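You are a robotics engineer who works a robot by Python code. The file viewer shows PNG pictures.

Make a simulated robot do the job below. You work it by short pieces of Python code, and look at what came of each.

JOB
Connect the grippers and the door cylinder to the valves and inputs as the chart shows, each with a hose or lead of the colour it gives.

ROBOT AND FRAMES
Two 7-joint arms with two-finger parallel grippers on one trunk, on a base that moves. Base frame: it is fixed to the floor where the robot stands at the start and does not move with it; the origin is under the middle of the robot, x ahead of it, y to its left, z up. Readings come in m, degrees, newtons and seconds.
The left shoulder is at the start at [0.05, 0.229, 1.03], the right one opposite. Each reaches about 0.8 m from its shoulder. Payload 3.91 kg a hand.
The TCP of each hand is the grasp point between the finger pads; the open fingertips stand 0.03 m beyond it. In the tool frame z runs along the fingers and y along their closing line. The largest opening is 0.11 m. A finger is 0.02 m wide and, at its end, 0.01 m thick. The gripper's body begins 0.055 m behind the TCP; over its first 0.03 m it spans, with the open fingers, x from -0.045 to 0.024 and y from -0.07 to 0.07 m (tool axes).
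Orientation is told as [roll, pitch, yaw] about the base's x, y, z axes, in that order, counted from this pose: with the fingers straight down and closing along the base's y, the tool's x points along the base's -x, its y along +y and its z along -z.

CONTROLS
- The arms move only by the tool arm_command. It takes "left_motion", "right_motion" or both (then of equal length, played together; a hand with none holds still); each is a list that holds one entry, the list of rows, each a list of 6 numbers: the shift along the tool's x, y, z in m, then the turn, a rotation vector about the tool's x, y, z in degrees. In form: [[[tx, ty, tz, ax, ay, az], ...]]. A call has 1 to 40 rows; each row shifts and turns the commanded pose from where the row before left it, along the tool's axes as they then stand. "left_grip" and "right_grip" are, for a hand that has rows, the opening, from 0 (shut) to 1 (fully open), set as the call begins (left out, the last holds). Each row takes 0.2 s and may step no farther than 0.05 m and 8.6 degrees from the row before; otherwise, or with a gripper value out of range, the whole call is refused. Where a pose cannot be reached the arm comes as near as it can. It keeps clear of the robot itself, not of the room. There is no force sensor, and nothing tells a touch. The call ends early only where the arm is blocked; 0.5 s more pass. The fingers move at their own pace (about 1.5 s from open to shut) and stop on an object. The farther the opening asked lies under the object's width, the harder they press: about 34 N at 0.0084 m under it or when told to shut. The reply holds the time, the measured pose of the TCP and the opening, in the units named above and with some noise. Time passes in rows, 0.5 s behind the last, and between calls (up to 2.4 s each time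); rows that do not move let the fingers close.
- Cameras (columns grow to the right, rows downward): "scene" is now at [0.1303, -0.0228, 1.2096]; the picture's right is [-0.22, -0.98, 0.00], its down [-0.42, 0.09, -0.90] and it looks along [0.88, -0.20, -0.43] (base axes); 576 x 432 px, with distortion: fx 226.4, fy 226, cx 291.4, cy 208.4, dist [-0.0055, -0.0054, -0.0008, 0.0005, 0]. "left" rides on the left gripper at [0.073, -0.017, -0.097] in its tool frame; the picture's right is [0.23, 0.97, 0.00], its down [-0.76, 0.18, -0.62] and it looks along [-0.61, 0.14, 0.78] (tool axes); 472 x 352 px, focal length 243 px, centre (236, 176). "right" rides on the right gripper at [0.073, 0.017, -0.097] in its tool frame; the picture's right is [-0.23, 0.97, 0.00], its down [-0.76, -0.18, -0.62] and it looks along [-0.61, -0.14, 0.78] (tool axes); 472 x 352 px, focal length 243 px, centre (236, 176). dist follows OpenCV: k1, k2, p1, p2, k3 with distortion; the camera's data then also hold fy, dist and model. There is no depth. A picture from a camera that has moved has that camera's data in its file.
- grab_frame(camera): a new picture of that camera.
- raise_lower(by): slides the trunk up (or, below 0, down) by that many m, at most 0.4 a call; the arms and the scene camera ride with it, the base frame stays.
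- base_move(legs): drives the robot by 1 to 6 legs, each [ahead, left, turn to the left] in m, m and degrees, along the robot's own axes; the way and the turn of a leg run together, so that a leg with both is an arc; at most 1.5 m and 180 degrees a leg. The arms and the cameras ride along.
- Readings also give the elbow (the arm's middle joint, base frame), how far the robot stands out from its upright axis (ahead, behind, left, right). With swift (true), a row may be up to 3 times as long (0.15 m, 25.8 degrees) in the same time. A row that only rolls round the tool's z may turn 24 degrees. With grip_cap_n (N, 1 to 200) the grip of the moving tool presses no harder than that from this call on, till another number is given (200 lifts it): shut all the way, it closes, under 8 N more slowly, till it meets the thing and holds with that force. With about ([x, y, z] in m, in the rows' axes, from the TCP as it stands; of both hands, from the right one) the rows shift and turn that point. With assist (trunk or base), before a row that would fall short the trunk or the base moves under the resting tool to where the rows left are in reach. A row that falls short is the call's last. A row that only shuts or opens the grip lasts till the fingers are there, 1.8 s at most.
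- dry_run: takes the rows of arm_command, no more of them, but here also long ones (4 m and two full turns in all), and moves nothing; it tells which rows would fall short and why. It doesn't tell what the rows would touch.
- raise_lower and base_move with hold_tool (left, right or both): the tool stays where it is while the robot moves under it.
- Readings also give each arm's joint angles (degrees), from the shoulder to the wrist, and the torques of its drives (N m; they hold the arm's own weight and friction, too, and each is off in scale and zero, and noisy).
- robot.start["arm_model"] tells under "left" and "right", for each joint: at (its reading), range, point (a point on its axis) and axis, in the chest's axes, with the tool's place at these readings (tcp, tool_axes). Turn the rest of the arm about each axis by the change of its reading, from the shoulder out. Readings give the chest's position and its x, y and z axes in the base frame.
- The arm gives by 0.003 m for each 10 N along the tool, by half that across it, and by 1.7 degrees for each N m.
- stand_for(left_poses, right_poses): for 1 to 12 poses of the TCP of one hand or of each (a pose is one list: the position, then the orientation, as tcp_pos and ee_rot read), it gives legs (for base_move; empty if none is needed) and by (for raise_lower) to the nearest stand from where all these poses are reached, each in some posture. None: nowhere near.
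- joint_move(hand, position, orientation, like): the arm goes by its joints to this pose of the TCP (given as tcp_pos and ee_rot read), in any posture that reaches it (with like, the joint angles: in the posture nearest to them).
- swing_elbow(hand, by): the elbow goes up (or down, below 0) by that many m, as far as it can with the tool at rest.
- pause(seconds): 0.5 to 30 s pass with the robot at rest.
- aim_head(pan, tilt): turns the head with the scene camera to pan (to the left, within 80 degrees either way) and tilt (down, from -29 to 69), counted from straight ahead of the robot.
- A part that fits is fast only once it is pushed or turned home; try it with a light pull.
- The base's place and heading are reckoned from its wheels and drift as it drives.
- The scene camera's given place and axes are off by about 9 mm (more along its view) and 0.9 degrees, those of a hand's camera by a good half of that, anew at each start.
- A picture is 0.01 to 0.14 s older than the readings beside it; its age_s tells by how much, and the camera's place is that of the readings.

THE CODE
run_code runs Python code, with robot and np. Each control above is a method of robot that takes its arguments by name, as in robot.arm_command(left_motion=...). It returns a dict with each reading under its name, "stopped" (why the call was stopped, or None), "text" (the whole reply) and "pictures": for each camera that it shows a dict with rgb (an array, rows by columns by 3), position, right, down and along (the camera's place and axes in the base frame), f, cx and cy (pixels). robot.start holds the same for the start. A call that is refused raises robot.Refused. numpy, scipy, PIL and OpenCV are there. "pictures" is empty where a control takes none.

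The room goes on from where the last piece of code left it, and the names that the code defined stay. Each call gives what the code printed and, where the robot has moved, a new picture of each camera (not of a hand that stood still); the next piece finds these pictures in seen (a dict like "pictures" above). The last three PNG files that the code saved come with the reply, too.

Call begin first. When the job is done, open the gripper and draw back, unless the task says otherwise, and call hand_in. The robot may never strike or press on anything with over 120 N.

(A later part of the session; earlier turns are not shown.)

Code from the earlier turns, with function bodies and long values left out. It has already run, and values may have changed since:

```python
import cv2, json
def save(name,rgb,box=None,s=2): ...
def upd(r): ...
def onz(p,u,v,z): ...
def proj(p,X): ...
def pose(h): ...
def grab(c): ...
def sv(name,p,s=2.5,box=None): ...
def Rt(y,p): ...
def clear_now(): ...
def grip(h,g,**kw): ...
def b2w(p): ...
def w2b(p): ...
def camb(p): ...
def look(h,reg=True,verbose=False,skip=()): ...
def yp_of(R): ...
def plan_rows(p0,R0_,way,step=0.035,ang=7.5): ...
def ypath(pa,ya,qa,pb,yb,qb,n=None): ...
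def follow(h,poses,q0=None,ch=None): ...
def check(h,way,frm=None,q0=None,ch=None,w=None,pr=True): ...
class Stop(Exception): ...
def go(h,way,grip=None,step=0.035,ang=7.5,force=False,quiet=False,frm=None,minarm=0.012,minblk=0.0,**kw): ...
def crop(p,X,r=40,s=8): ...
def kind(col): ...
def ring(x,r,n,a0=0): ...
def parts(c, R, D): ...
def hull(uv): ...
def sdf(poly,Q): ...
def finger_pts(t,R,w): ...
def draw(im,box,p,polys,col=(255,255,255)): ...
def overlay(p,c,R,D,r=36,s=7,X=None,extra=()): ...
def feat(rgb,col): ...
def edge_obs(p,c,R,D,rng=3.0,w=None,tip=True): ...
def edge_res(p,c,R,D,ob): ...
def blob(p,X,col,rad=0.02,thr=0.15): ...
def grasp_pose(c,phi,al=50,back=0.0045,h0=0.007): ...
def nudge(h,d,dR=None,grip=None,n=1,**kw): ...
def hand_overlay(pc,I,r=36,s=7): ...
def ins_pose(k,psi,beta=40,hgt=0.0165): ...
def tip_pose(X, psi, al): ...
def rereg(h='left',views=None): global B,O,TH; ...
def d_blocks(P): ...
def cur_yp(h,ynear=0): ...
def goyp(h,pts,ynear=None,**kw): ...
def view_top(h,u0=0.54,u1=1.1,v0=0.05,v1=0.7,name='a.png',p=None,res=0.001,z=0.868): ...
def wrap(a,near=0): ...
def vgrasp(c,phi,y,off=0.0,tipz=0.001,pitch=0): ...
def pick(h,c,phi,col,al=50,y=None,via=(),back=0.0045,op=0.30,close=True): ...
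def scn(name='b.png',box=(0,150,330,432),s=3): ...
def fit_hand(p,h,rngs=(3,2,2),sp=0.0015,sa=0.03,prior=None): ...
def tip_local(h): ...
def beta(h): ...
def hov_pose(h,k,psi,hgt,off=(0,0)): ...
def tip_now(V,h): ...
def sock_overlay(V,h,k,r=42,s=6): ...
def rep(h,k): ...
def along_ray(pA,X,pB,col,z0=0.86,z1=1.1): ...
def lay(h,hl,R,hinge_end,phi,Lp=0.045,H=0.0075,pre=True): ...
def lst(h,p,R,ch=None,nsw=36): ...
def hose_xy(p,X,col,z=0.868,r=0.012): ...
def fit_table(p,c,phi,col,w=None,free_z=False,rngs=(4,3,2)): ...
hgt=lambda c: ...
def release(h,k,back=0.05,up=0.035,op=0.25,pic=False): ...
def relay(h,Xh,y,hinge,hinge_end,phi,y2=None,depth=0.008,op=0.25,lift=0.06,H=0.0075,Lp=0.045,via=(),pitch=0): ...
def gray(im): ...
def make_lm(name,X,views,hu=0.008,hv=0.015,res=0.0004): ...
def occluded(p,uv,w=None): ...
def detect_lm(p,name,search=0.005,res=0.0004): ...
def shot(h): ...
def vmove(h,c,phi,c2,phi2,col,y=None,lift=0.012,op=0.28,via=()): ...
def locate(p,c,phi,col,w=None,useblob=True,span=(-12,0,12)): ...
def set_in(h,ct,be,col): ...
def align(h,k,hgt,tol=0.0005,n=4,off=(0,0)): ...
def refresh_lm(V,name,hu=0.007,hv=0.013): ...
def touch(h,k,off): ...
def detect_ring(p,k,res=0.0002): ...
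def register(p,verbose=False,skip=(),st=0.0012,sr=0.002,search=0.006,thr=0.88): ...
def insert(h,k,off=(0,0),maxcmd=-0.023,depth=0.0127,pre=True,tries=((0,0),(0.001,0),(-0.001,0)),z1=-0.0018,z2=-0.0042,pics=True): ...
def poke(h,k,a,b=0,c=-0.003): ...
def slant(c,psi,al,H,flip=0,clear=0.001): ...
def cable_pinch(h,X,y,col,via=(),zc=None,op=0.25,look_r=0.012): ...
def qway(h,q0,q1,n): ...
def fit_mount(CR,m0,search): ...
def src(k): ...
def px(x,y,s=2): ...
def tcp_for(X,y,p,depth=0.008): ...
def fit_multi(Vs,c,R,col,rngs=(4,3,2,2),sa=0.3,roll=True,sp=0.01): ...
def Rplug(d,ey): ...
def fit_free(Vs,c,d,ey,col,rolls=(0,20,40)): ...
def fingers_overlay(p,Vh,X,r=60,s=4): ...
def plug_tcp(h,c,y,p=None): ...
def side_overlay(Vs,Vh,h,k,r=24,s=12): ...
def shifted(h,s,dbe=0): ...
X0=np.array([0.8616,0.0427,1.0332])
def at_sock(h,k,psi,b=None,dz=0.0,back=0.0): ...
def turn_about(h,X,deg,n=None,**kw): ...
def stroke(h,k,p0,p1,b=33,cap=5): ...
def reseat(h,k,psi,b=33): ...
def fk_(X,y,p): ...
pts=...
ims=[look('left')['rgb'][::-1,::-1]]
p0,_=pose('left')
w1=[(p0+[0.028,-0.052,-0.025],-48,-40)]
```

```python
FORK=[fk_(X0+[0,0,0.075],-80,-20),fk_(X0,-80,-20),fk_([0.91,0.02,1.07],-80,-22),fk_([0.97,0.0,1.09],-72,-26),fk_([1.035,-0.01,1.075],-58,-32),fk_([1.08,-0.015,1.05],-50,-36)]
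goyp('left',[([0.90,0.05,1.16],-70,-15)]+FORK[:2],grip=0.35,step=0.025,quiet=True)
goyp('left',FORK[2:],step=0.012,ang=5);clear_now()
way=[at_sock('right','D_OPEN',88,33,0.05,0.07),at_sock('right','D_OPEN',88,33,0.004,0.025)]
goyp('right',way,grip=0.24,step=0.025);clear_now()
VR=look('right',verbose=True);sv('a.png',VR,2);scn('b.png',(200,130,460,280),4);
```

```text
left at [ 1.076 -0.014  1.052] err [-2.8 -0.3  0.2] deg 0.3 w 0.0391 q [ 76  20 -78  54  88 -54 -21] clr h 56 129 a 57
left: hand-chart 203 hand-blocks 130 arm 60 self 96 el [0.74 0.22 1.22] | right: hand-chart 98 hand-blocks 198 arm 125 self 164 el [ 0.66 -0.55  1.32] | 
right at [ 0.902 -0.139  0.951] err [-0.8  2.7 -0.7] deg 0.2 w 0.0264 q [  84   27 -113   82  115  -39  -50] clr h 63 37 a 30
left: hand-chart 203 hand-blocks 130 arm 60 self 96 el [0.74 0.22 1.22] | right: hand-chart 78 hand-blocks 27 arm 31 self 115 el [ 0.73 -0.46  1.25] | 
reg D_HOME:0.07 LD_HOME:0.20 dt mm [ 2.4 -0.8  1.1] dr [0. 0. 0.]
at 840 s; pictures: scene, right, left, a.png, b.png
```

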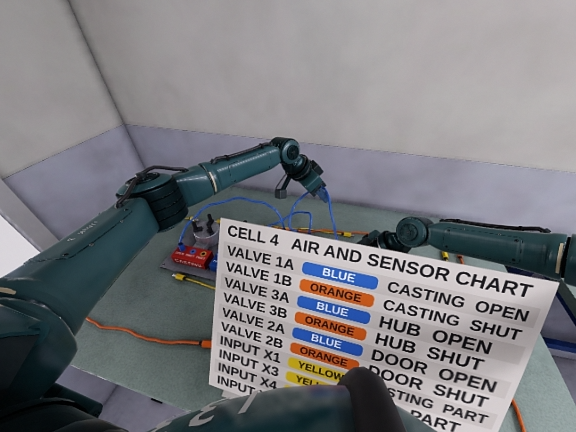

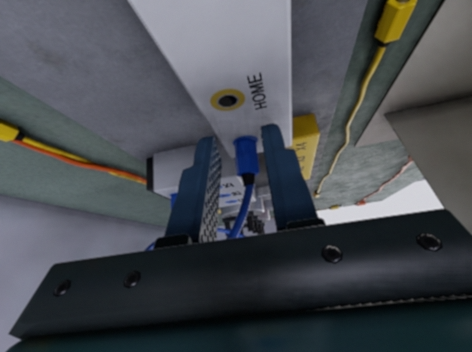

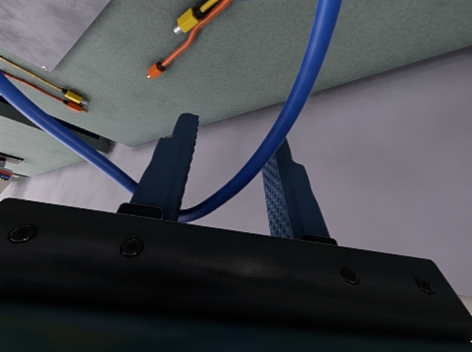

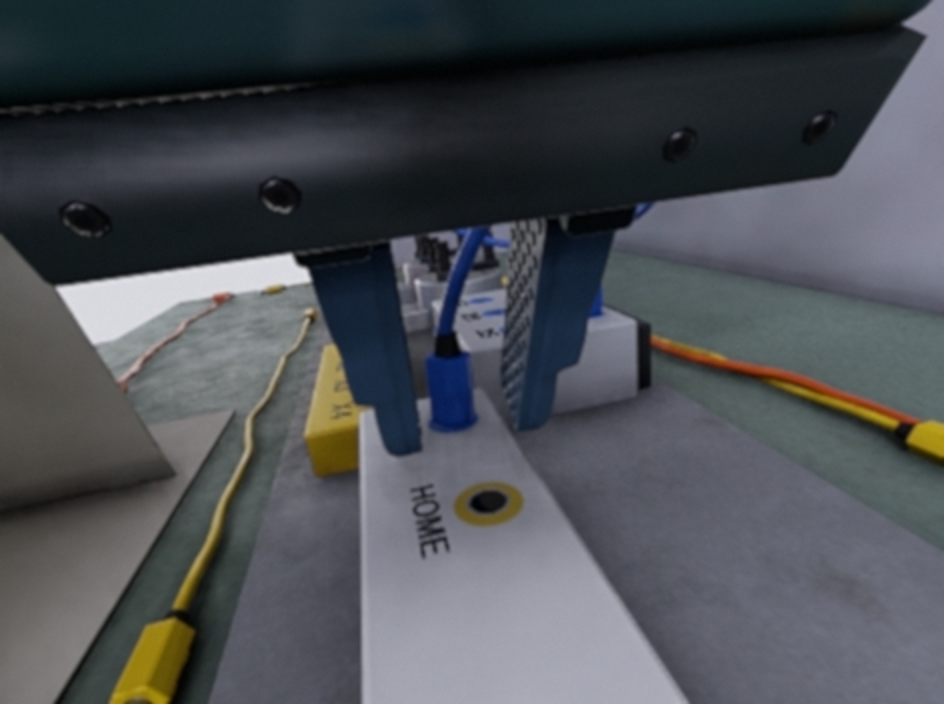

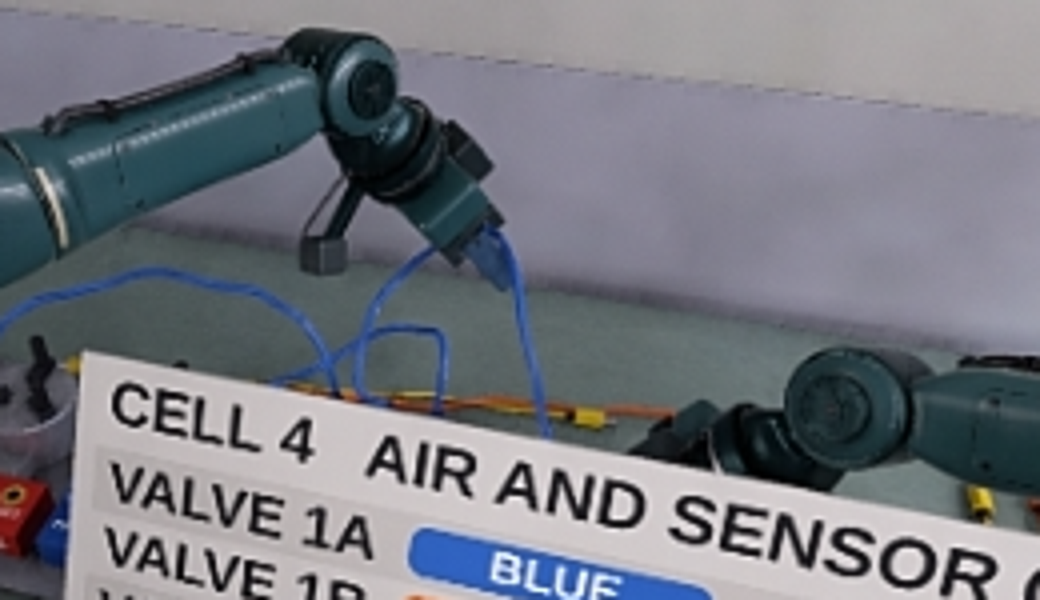

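```python
t,y,q=at_sock('right','D_OPEN',88,33,0.0015);nudge('right',t-VR['tool'][0],n=3)
ims=[]
for i in range(6):
    stroke('right','D_OPEN',104,78,cap=10);ims.append(grab('scene')['rgb'][170:245,270:350])
save('a.png',np.vstack([np.hstack(ims[:3]),np.hstack(ims[3:])]),None,5);sv('b.png',look('left'),1.5)
```

```text
stroke [-1.8 -0.8 -0.3] 0.0155 0.0154 arm clr 18 15 [12.44, 1.18, 3.04, 0.06, 0.05, -0.43, 0.11]
stroke [-2.6  1.5 -1. ] 0.0136 0.0136 arm clr 16 14 [13.98, 0.33, 4.2, 1.33, 0.21, 0.0, 0.16]
stroke [-1.3 -0.7 -0.5] 0.0156 0.0155 arm clr 17 15 [13.88, 0.2, 4.12, 1.2, 0.15, -0.13, 0.15]
stroke [-1.4 -0.6 -2. ] 0.0144 0.0144 arm clr 17 15 [12.87, -0.43, 3.34, 0.85, 0.19, -0.29, 0.2]
stroke [-2.3 -2.1 -2.4] 0.0147 0.0134 arm clr 17 15 [13.79, 0.64, 3.6, 0.56, 0.07, -0.3, 0.17]
stroke [-2.4  0.7  0.4] 0.0153 0.0153 arm clr 19 15 [14.39, -0.09, 4.4, -0.04, -0.04, 0.34, 0.14]
at 876 s; pictures: scene, right, a.png, b.png
```

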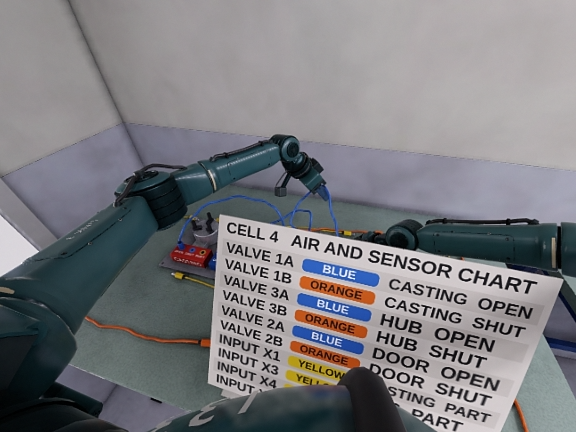

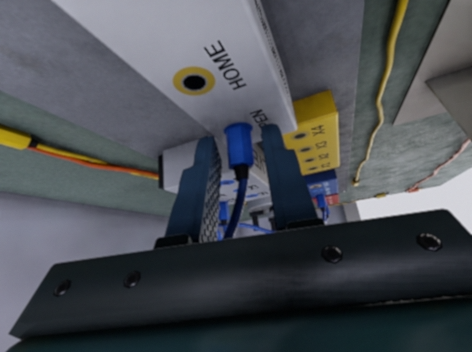

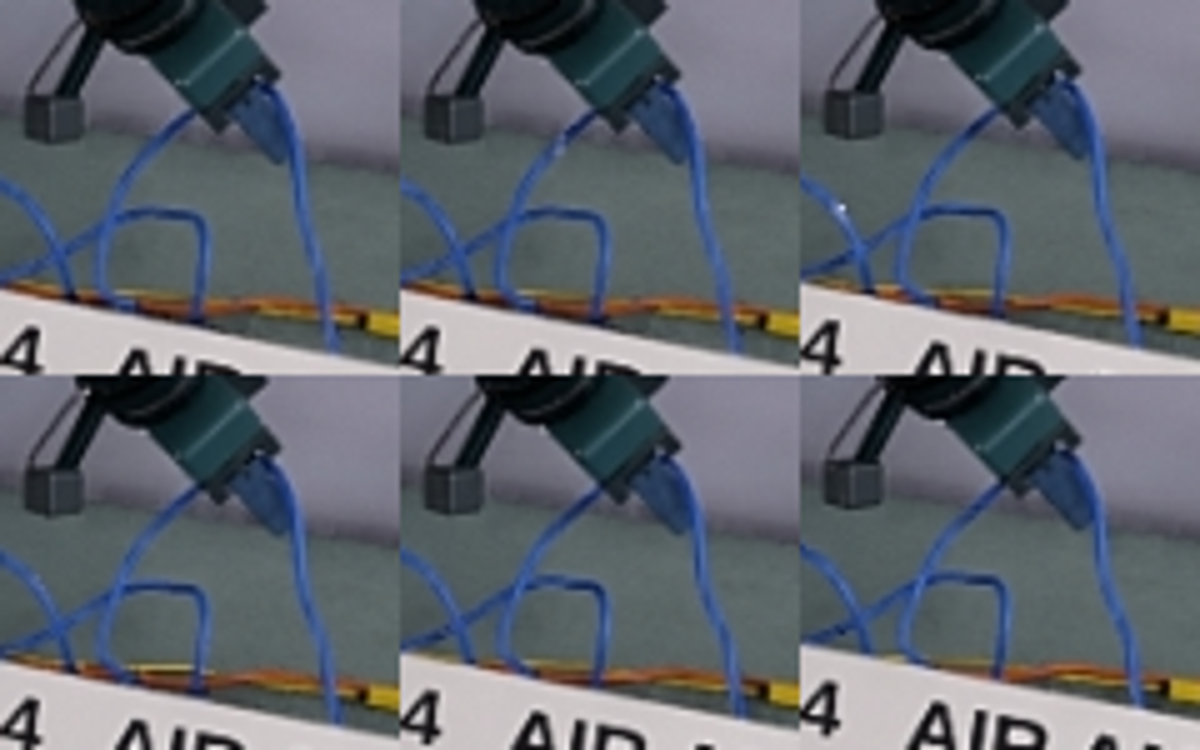

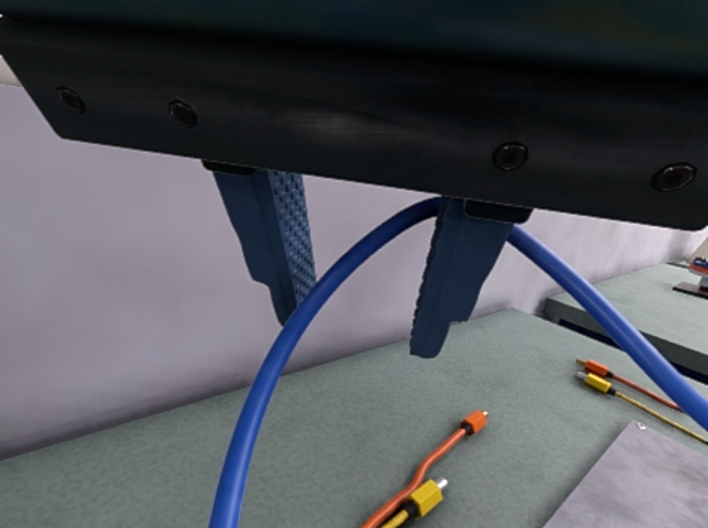

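```python
reseat('right','D_OPEN',90)
VR=release('right','D_OPEN',back=0.06,up=0.04)
goyp('right',[([0.93,-0.28,1.12],75,-35)],grip=1,quiet=True)
goyp('left',[([1.085,-0.05,1.05],-55,-25),([1.06,-0.06,1.07],-58,-12)],step=0.01,test=True)
goyp('left',[([1.075,-0.03,1.075],-52,-25)],step=0.01,test=True)
```

```text
reseat 0.0146 push dz -0.1 pull dz -0.0 10.05 16.51
check: rows 4 hand-chart 205 hand-blocks 131 arm -12 self 29 ikerr 0.1 qend [ 86.  -5. -83.  20.  89. -79. -34.]
every row is in reach
check: rows 2 hand-chart 204 hand-blocks 141 arm 25 self 74 ikerr 0.0 qend [ 83.  11. -80.  43.  89. -67. -23.]
every row is in reach
at 884 s; pictures: scene, right
```

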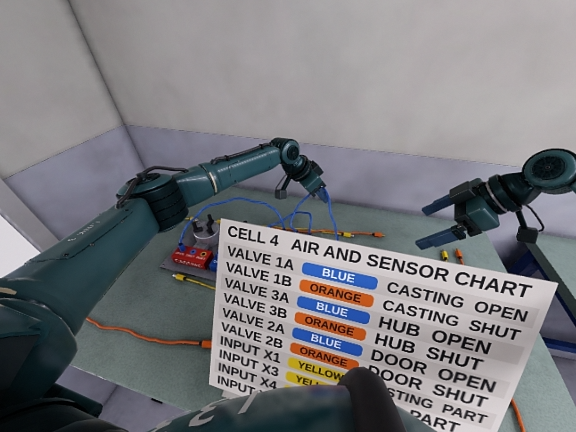

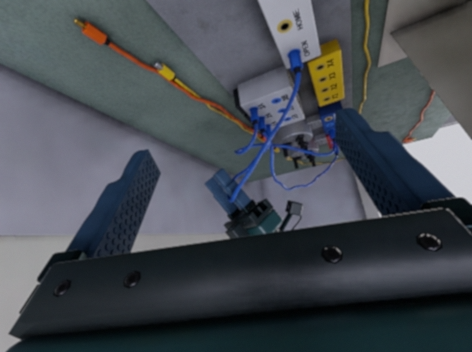

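```python
goyp('left',[([1.055,-0.015,1.07],-55,-22),([1.035,-0.01,1.11],-58,-10),([1.03,-0.005,1.15],-58,-10)],step=0.01)
upd(robot.pause(seconds=2));clear_now()
scn('b.png',(200,130,460,280),4);sv('c.png',look('right'),4,(150,130,330,310))
```

```text
left at [ 1.029 -0.005  1.149] err [-0.6 -0.3 -0.8] deg 0.0 w 0.0385 q [ 92  13 -81  49  89 -89 -22] clr h 189 137 a 42
left: hand-chart 190 hand-blocks 176 arm 53 self 78 el [0.76 0.18 1.29] | right: hand-chart 98 hand-blocks 196 arm 123 self 164 el [ 0.66 -0.55  1.32] |
at 890 s; pictures: scene, left, b.png, c.png
```

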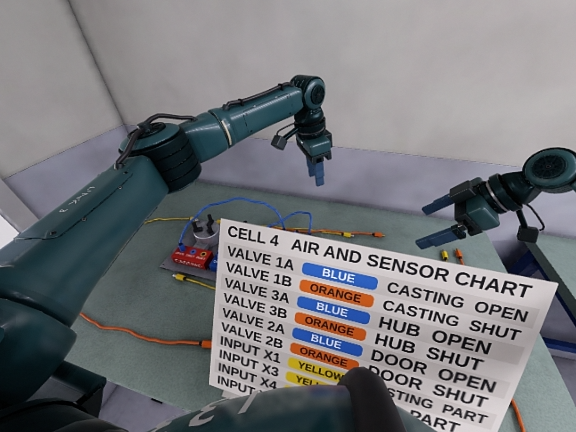

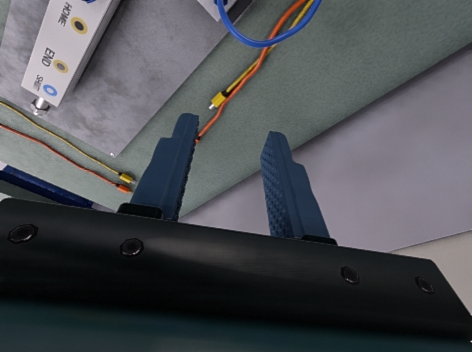

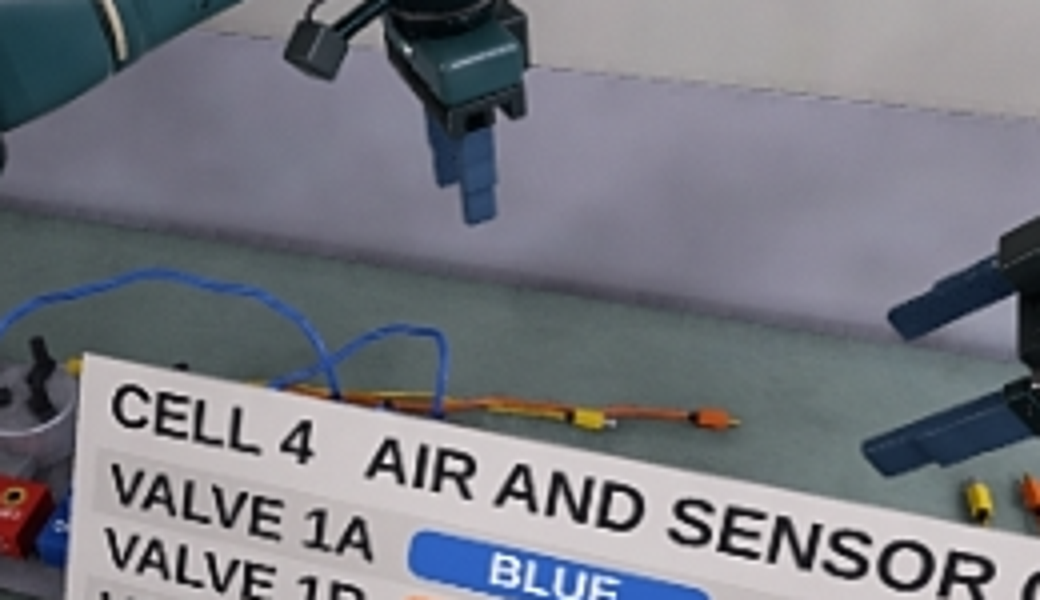

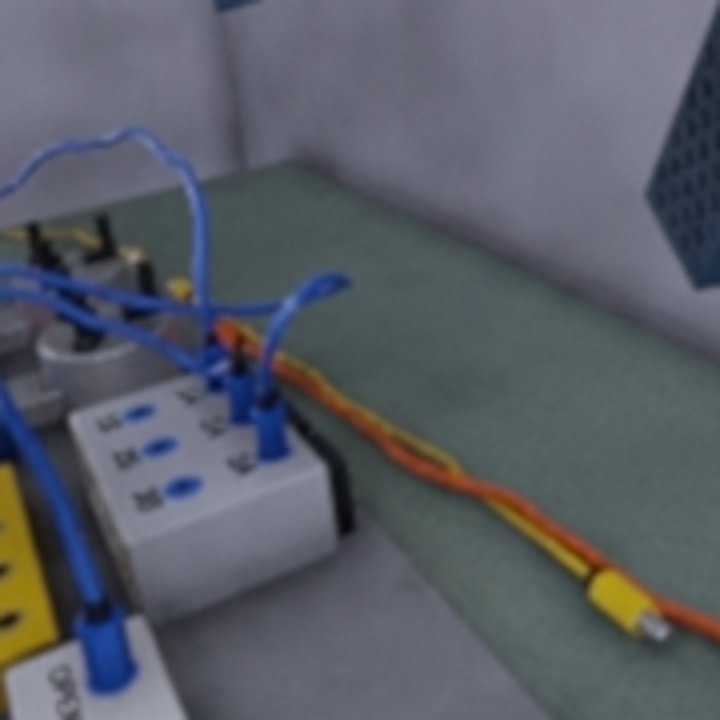

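```python
goyp('left',[([0.92,0.12,1.18],-50,-15),([0.84,0.22,1.16],-45,-20)],grip=1,step=0.03,quiet=True)
goyp('right',[([0.89,-0.1,1.15],95,-25),(tcp_for(X0+[0,0,0.07],100,-22),100,-22)],grip=0.45,step=0.03,quiet=True)
VR=look('right',verbose=True);im=VR['rgb'].copy()
for X in [X0,[0.8683,-0.0072,1.0225],[0.8548,0.0621,1.034]]:
    u,v=proj(VR,X);cv2.circle(im,(int(u),int(v)),3,(255,0,0),1)
save('a.png',im[::-1,::-1],None,2);VL=look('left');sv('b.png',VL,2)
for (x,y) in [(480,480),(450,500)]: pass
```

```text
reg H_SHUT:0.07 H_PART:0.03 1B:0.13 LC_OPEN:0.48 LC_SHUT:0.12 LC_PART:0.24 LH_OPEN:0.24 LH_SHUT:0.39 L1B:0.59 dt mm [ 0.7 -0.5  0.8] dr [-0.03 -0.05  0.04]
at 896 s; pictures: scene, right, left, a.png, b.png
```

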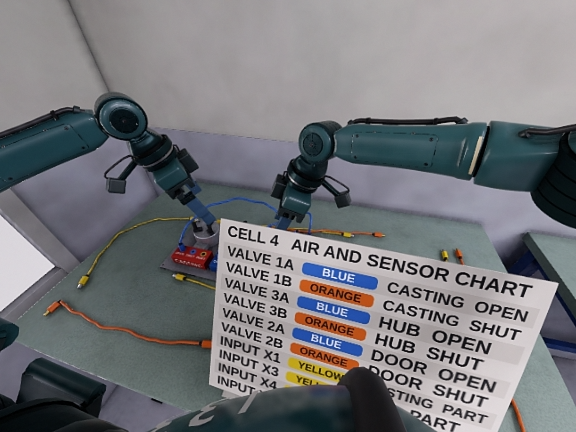

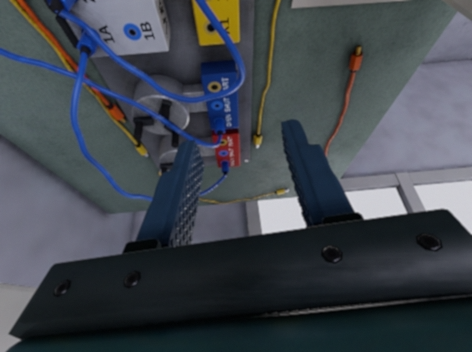

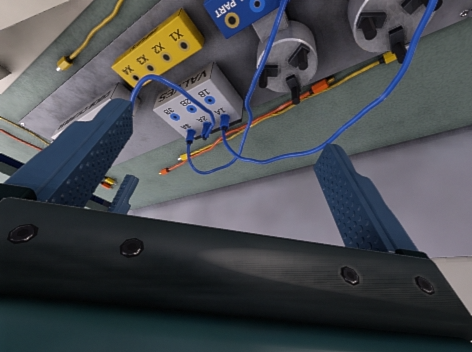

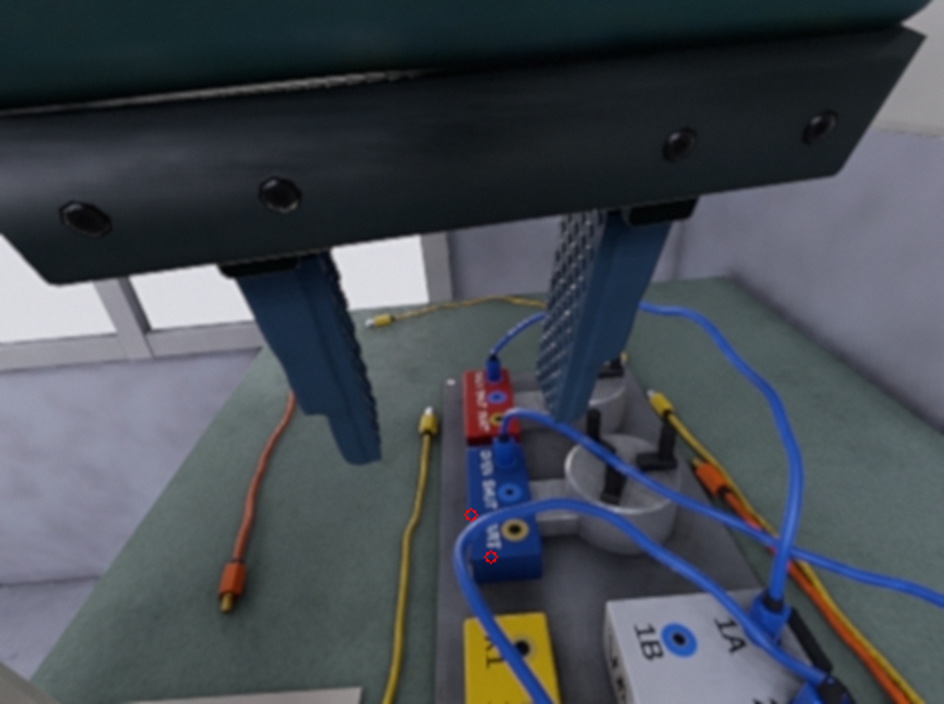

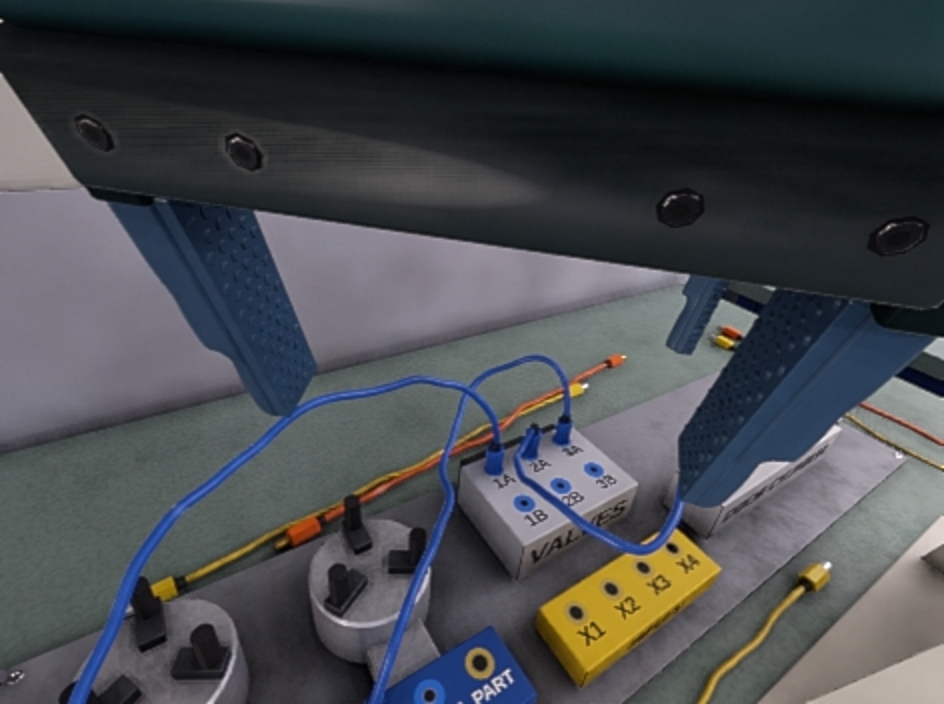

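```python
d=0.028
goyp('right',[fk_([0.856,0.04,1.018],100,-22)],grip=0.35,step=0.02,quiet=True)
ims=[look('right')['rgb'][::-1,::-1]]
goyp('right',[fk_([0.90,0.012,1.065],85,-22),fk_([0.95,-0.03,1.085],70,-22),fk_([1.0,-0.09,1.075],55,-24),fk_([1.02,-0.145,1.055],45,-26)],step=0.012,ang=5);clear_now()
upd(robot.pause(seconds=1));ims.append(look('right')['rgb'][::-1,::-1])
save('a.png',np.hstack(ims),None,1.5);scn('b.png',(200,130,460,280),4);sv('c.png',look('left'),4,(190,140,370,300))
```

```text
right at [ 1.019 -0.147  1.057] err [ 0.1 -0.9  0.5] deg 0.4 w 0.0386 q [ 101   15 -121   68  111  -43    1] clr h 34 111 a 20
left: hand-chart 96 hand-blocks 202 arm 182 self 206 el [0.55 0.43 1.28] | right: hand-chart 138 hand-blocks 154 arm 63 self 86 el [ 0.75 -0.4   1.33] |
at 905 s; pictures: scene, right, a.png, b.png, c.png
```

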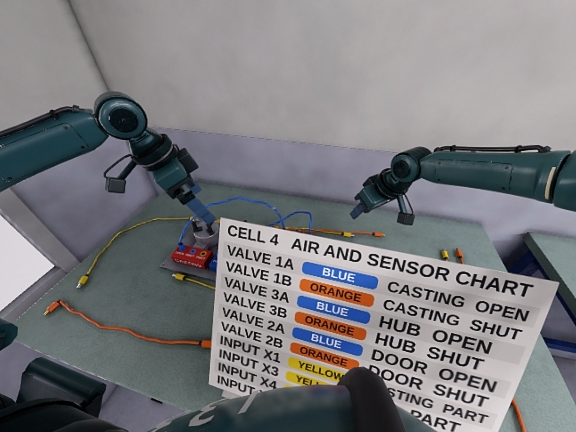

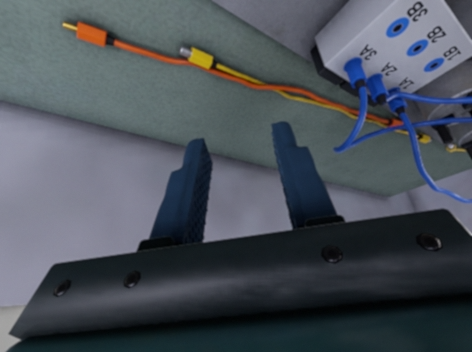

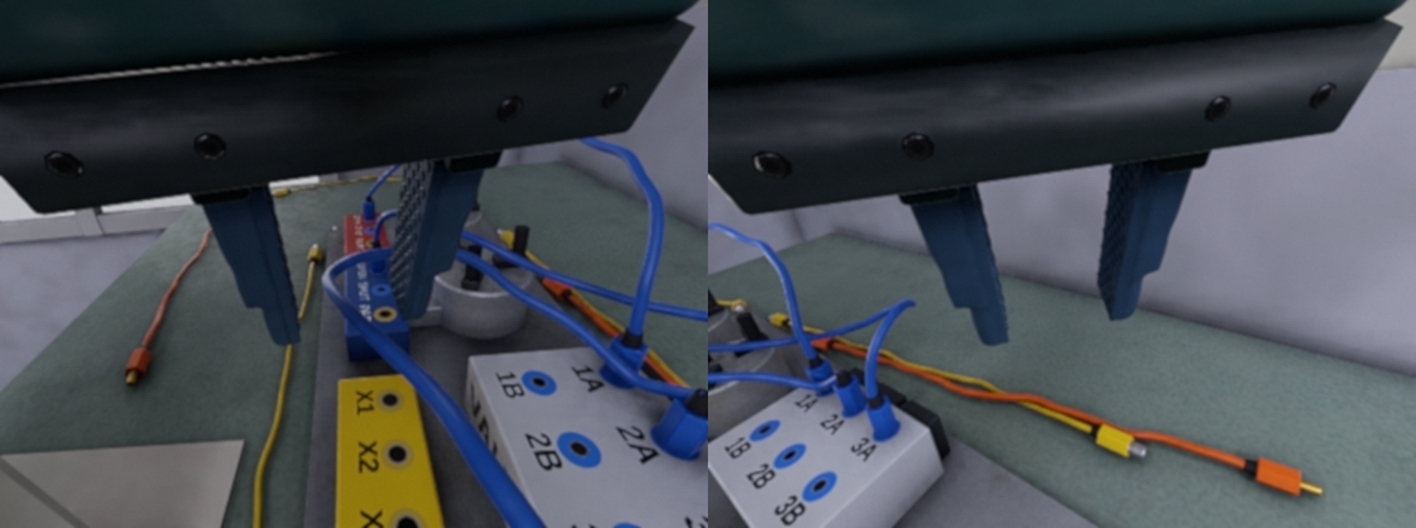

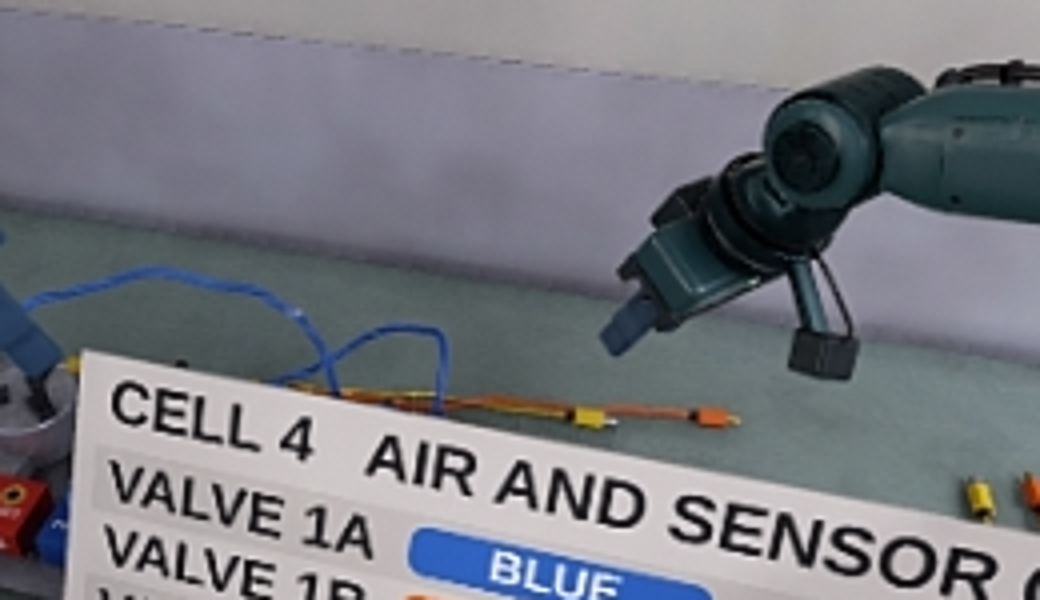

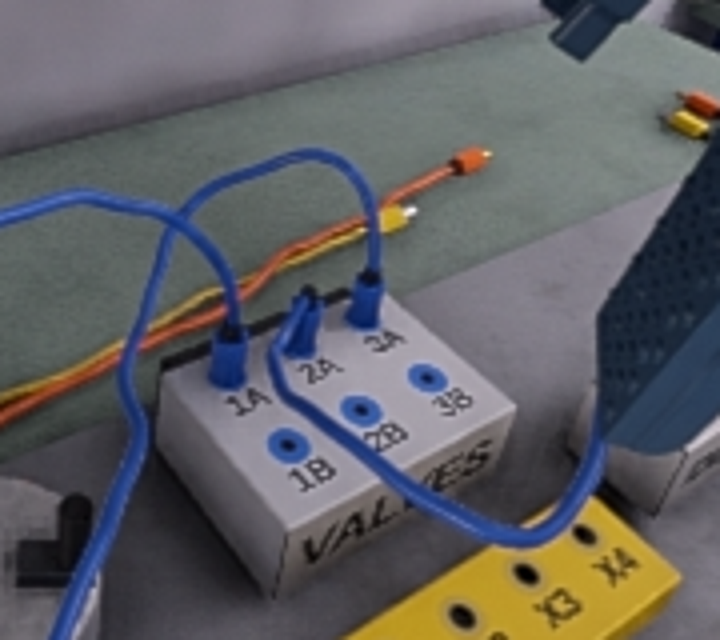

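```python
goyp('right',[([0.95,-0.1,1.13],80,-25),(tcp_for(X0+[0,0,0.05],100,-22),100,-22)],grip=0.4,step=0.03,quiet=True)
VR=look('right');VL=look('left');sv('a.png',VR,2)
def trace(pA,pts,pB,col,z0,z1,s=2,zg=1.0):
    for (x,y) in pts: print((x,y),along_ray(pA,onz(pA,*px(x,y,s),zg),pB,col,z0,z1))
trace(VL,[(675,520),(662,540),(645,549),(620,543),(590,525),(560,503),(530,480)],VR,'blue',0.93,1.06)
```

```text
(675, 520) [(array([0.8507, 0.0569, 0.9955]), 37)]
(662, 540) [(array([0.8495, 0.0655, 0.984 ]), 41)]
(645, 549) [(array([0.8575, 0.0637, 0.9647]), 46), (array([0.8485, 0.0841, 0.989 ]), 9)]
(620, 543) [(array([0.8654, 0.0808, 0.9725]), 27), (array([0.8594, 0.0926, 0.9872]), 20), (array([0.8556, 0.0998, 0.9962]), 14)]
(590, 525) [(array([0.8847, 0.0878, 0.9725]), 23), (array([0.8734, 0.1055, 0.9955]), 45), (array([0.8656, 0.1178, 1.0115]), 1)]
(560, 503) [(array([0.8982, 0.1053, 0.989 ]), 9), (array([0.8787, 0.1305, 1.0225]), 3), (array([0.875 , 0.1353, 1.029 ]), 5), (array([0.8703, 0.1413, 1.037 ]), 5)]
(530, 480) [(array([0.9345, 0.0972, 0.9715]), 27), (array([0.9057, 0.1279, 1.0135]), 13), (array([0.8802, 0.1551, 1.0507]), 2)]
at 908 s; pictures: scene, right, a.png
```

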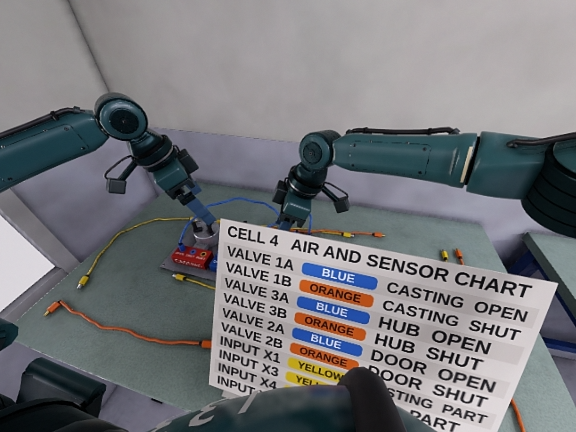

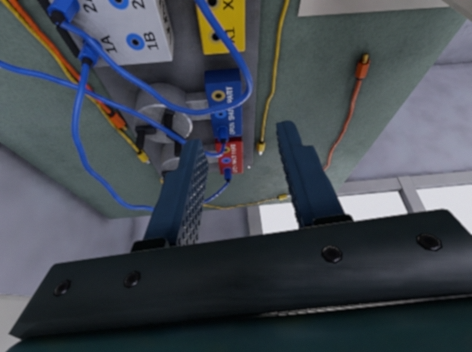

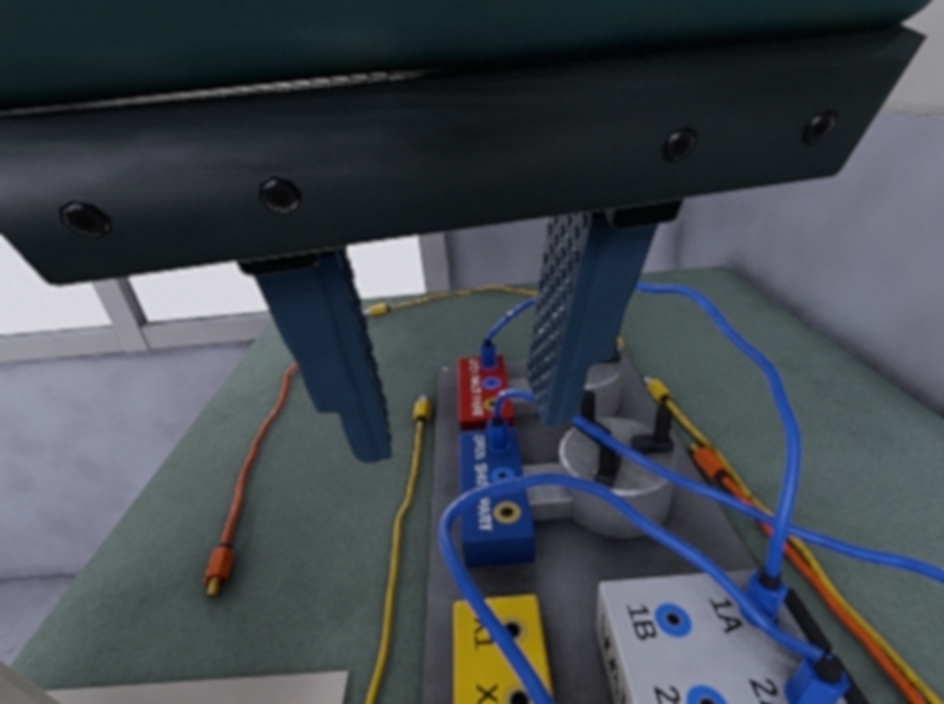

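```python
d=0.014
goyp('right',[fk_([0.850,0.062,1.03],95,-20),fk_([0.850,0.062,0.989],95,-20)],grip=0.3,step=0.02,quiet=True,minarm=0.008)
ims=[look('right')['rgb'][::-1,::-1]];w=grip('right',0);print(w);clear_now()
if 0.003<w<0.008:
    goyp('right',[fk_([0.88,0.03,1.06],85,-22),fk_([0.94,-0.04,1.10],70,-22),fk_([1.0,-0.10,1.095],60,-26),fk_([1.04,-0.135,1.04],55,-32)],step=0.012,ang=5,minarm=0.008);clear_now()
upd(robot.pause(seconds=1));ims.append(look('right')['rgb'][::-1,::-1])
save('a.png',np.hstack(ims),None,1.5);scn('b.png',(200,130,460,280),4);sv('c.png',look('left'),4,(190,140,370,300))
```

```text
0.0052
left: hand-chart 95 hand-blocks 201 arm 181 self 204 el [0.55 0.43 1.28] | right: hand-chart 18 hand-blocks 99 arm 15 self 25 el [ 0.76 -0.27  1.29] | 
right at [ 1.034 -0.143  1.054] err [-1.1 -0.9  0.1] deg 0.3 w 0.0052 q [  94   18 -113   64  114  -42  -18] clr h 24 111 a 31
left: hand-chart 95 hand-blocks 201 arm 181 self 206 el [0.55 0.43 1.29] | right: hand-chart 161 hand-blocks 164 arm 47 self 89 el [ 0.75 -0.4   1.3 ] |
at 919 s; pictures: scene, right, a.png, b.png, c.png
```

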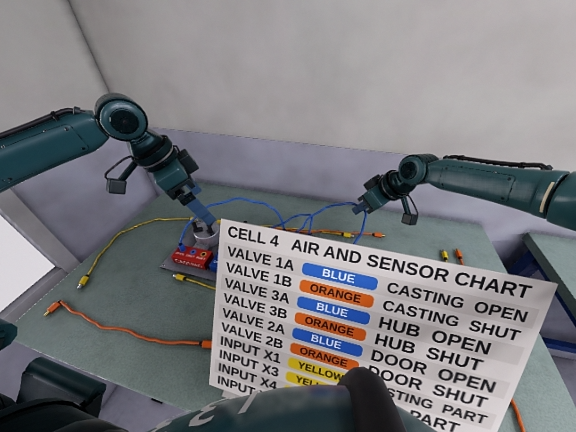

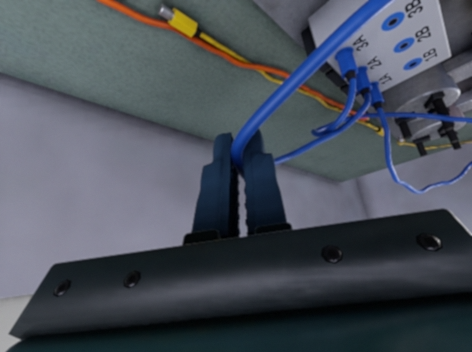

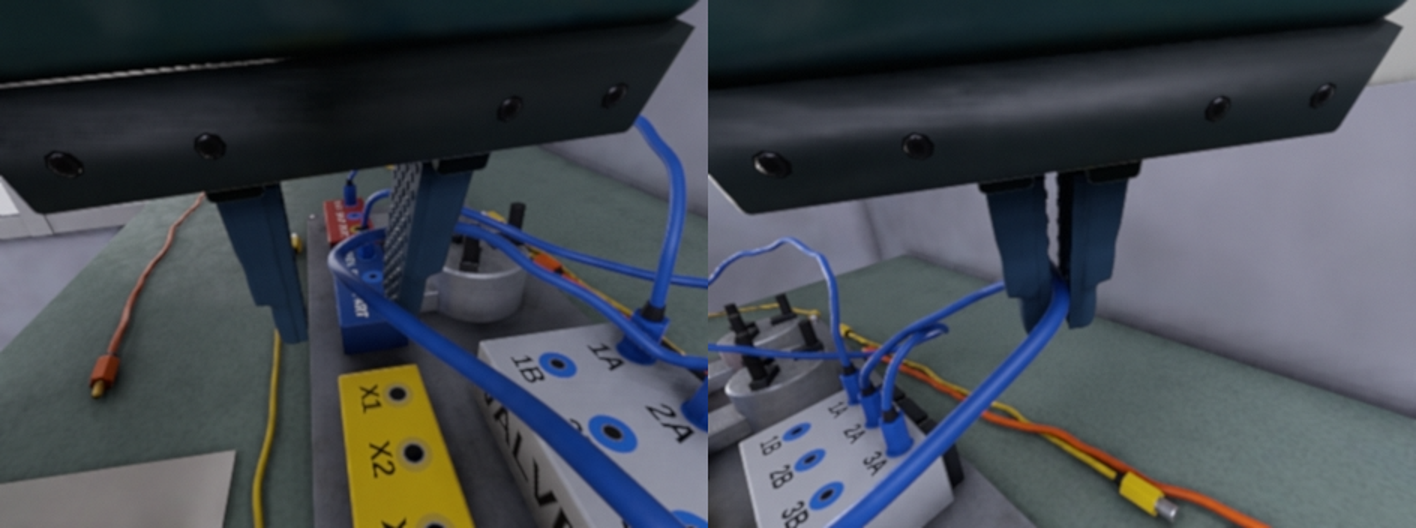

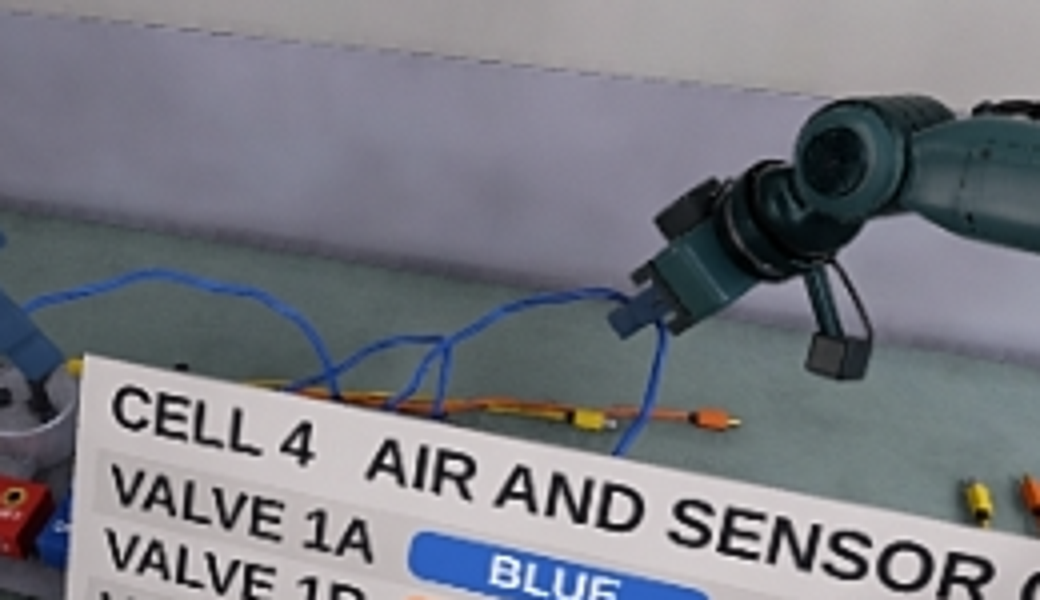

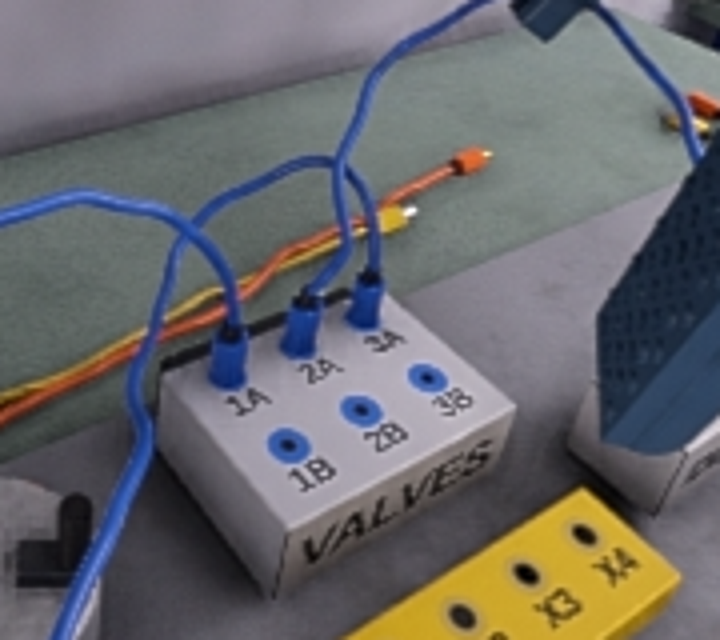

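```python
for X,y,p in (([1.06,-0.135,1.0],35,-35),([1.06,-0.14,1.0],50,-40),([1.05,-0.15,0.99],50,-40),([1.07,-0.125,1.02],40,-35),([1.06,-0.14,1.0],20,-35)):
    goyp('right',[fk_(X,y,p)],test=True)
```

```text
check: rows 4 hand-chart 156 hand-blocks 119 arm 38 self 76 ikerr 0.0 qend [  96.   12. -127.   63.  102.  -27.   17.]
every row is in reach
check: rows 2 hand-chart 165 hand-blocks 111 arm 30 self 93 ikerr 0.0 qend [  87.   19. -112.   61.  112.  -29.  -18.]
every row is in reach
check: rows 2 hand-chart 158 hand-blocks 98 arm 35 self 96 ikerr 0.0 qend [  87.   21. -114.   64.  110.  -27.  -16.]
every row is in reach
check: rows 3 hand-chart 163 hand-blocks 139 arm 32 self 76 ikerr 0.0 qend [  94.   11. -120.   58.  108.  -33.    3.]
every row is in reach
check: rows 6 hand-chart 149 hand-blocks 118 arm 51 self 61 ikerr 0.1 qend [ 101.    6. -138.   66.   92.  -26.   50.]
every row is in reach
at 919 s; pictures: scene
```

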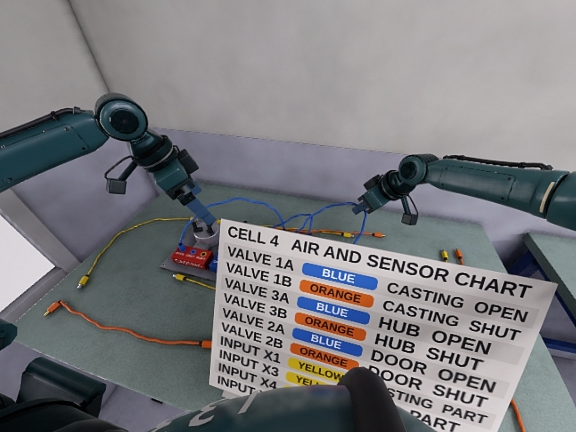

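```python
goyp('right',[fk_([1.07,-0.115,0.995],28,-35)],step=0.012,ang=5);clear_now()
ims=[look('left')['rgb'][::-1,::-1][100:300,190:400]]
grip('right',0.3);upd(robot.pause(seconds=1));ims.append(look('left')['rgb'][::-1,::-1][100:300,190:400]);sv('c.png',look('right'),1.5)
save('a.png',np.hstack(ims),None,3);scn('b.png',(200,130,460,280),4);
```

```text
right at [ 1.063 -0.119  1.01 ] err [1.4 0.8 1.5] deg 0.3 w 0.0052 q [  94    6 -126   59   95  -30   31] clr h 159 111 a 28
left: hand-chart 95 hand-blocks 202 arm 181 self 203 el [0.55 0.43 1.28] | right: hand-chart 172 hand-blocks 115 arm 22 self 63 el [ 0.76 -0.35  1.3 ] |
at 922 s; pictures: scene, right, c.png, a.png, b.png
```

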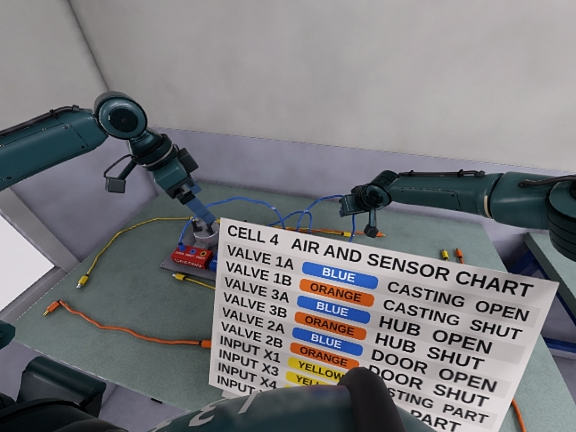

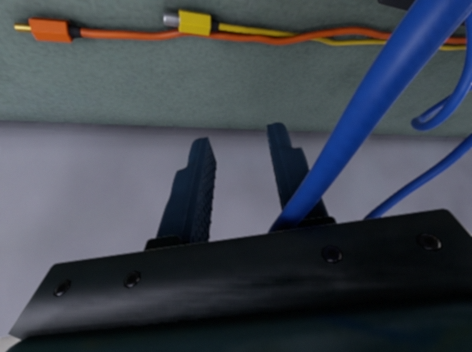

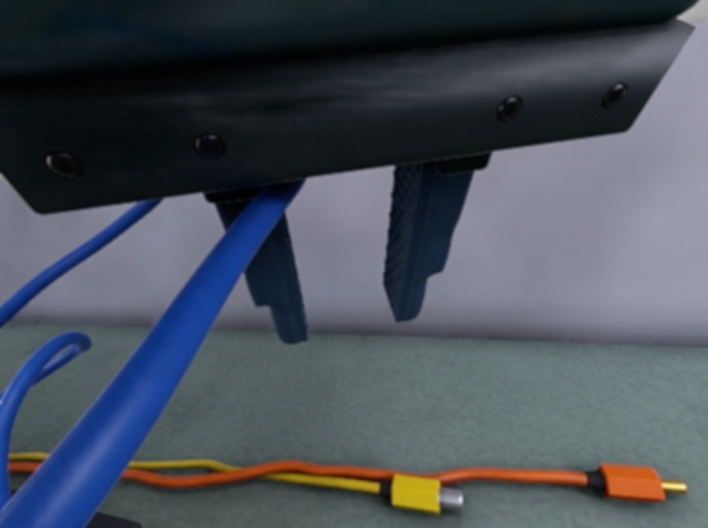

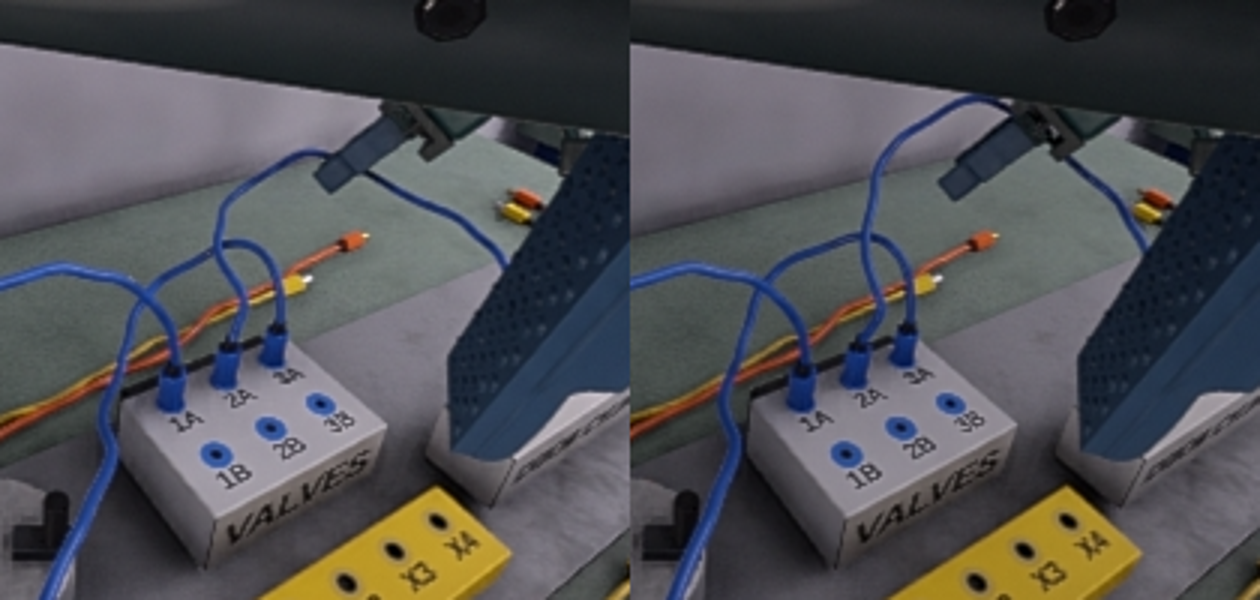

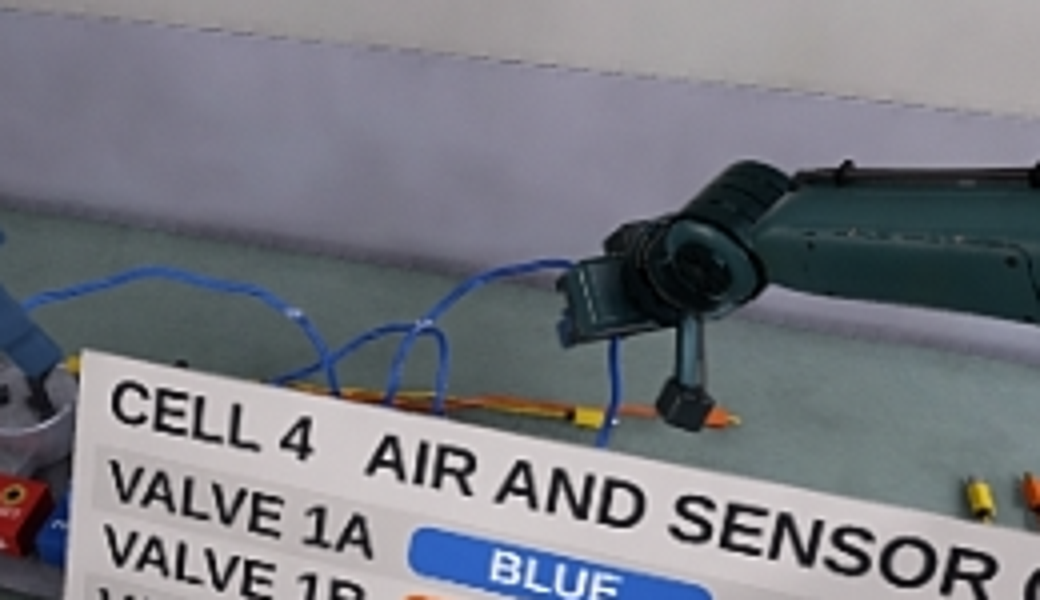

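```python
ims=[]
for w_ in ([([1.05,-0.115,1.05],35,-25)],[([1.035,-0.11,1.09],40,-15)],[([1.025,-0.11,1.125],40,-12)],[([1.02,-0.11,1.16],40,-12)]):
    goyp('right',w_,step=0.008,ang=3,quiet=True);ims.append(grab('scene')['rgb'][150:245,260:390])
upd(robot.pause(seconds=2));clear_now()
save('a.png',np.vstack([np.hstack(ims[:2]),np.hstack(ims[2:])]),None,4);sv('c.png',look('left'),2)
```

```text
right at [ 1.032 -0.11   1.082] err [-2.7  0.1 -7.6] deg 0.7 w 0.0343 q [  98    2 -113   47  111  -64    0] clr h 171 157 a 37
left: hand-chart 97 hand-blocks 201 arm 183 self 202 el [0.55 0.43 1.29] | right: hand-chart 171 hand-blocks 195 arm 76 self 50 el [ 0.75 -0.32  1.36] |
at 931 s; pictures: scene, right, a.png, c.png
```

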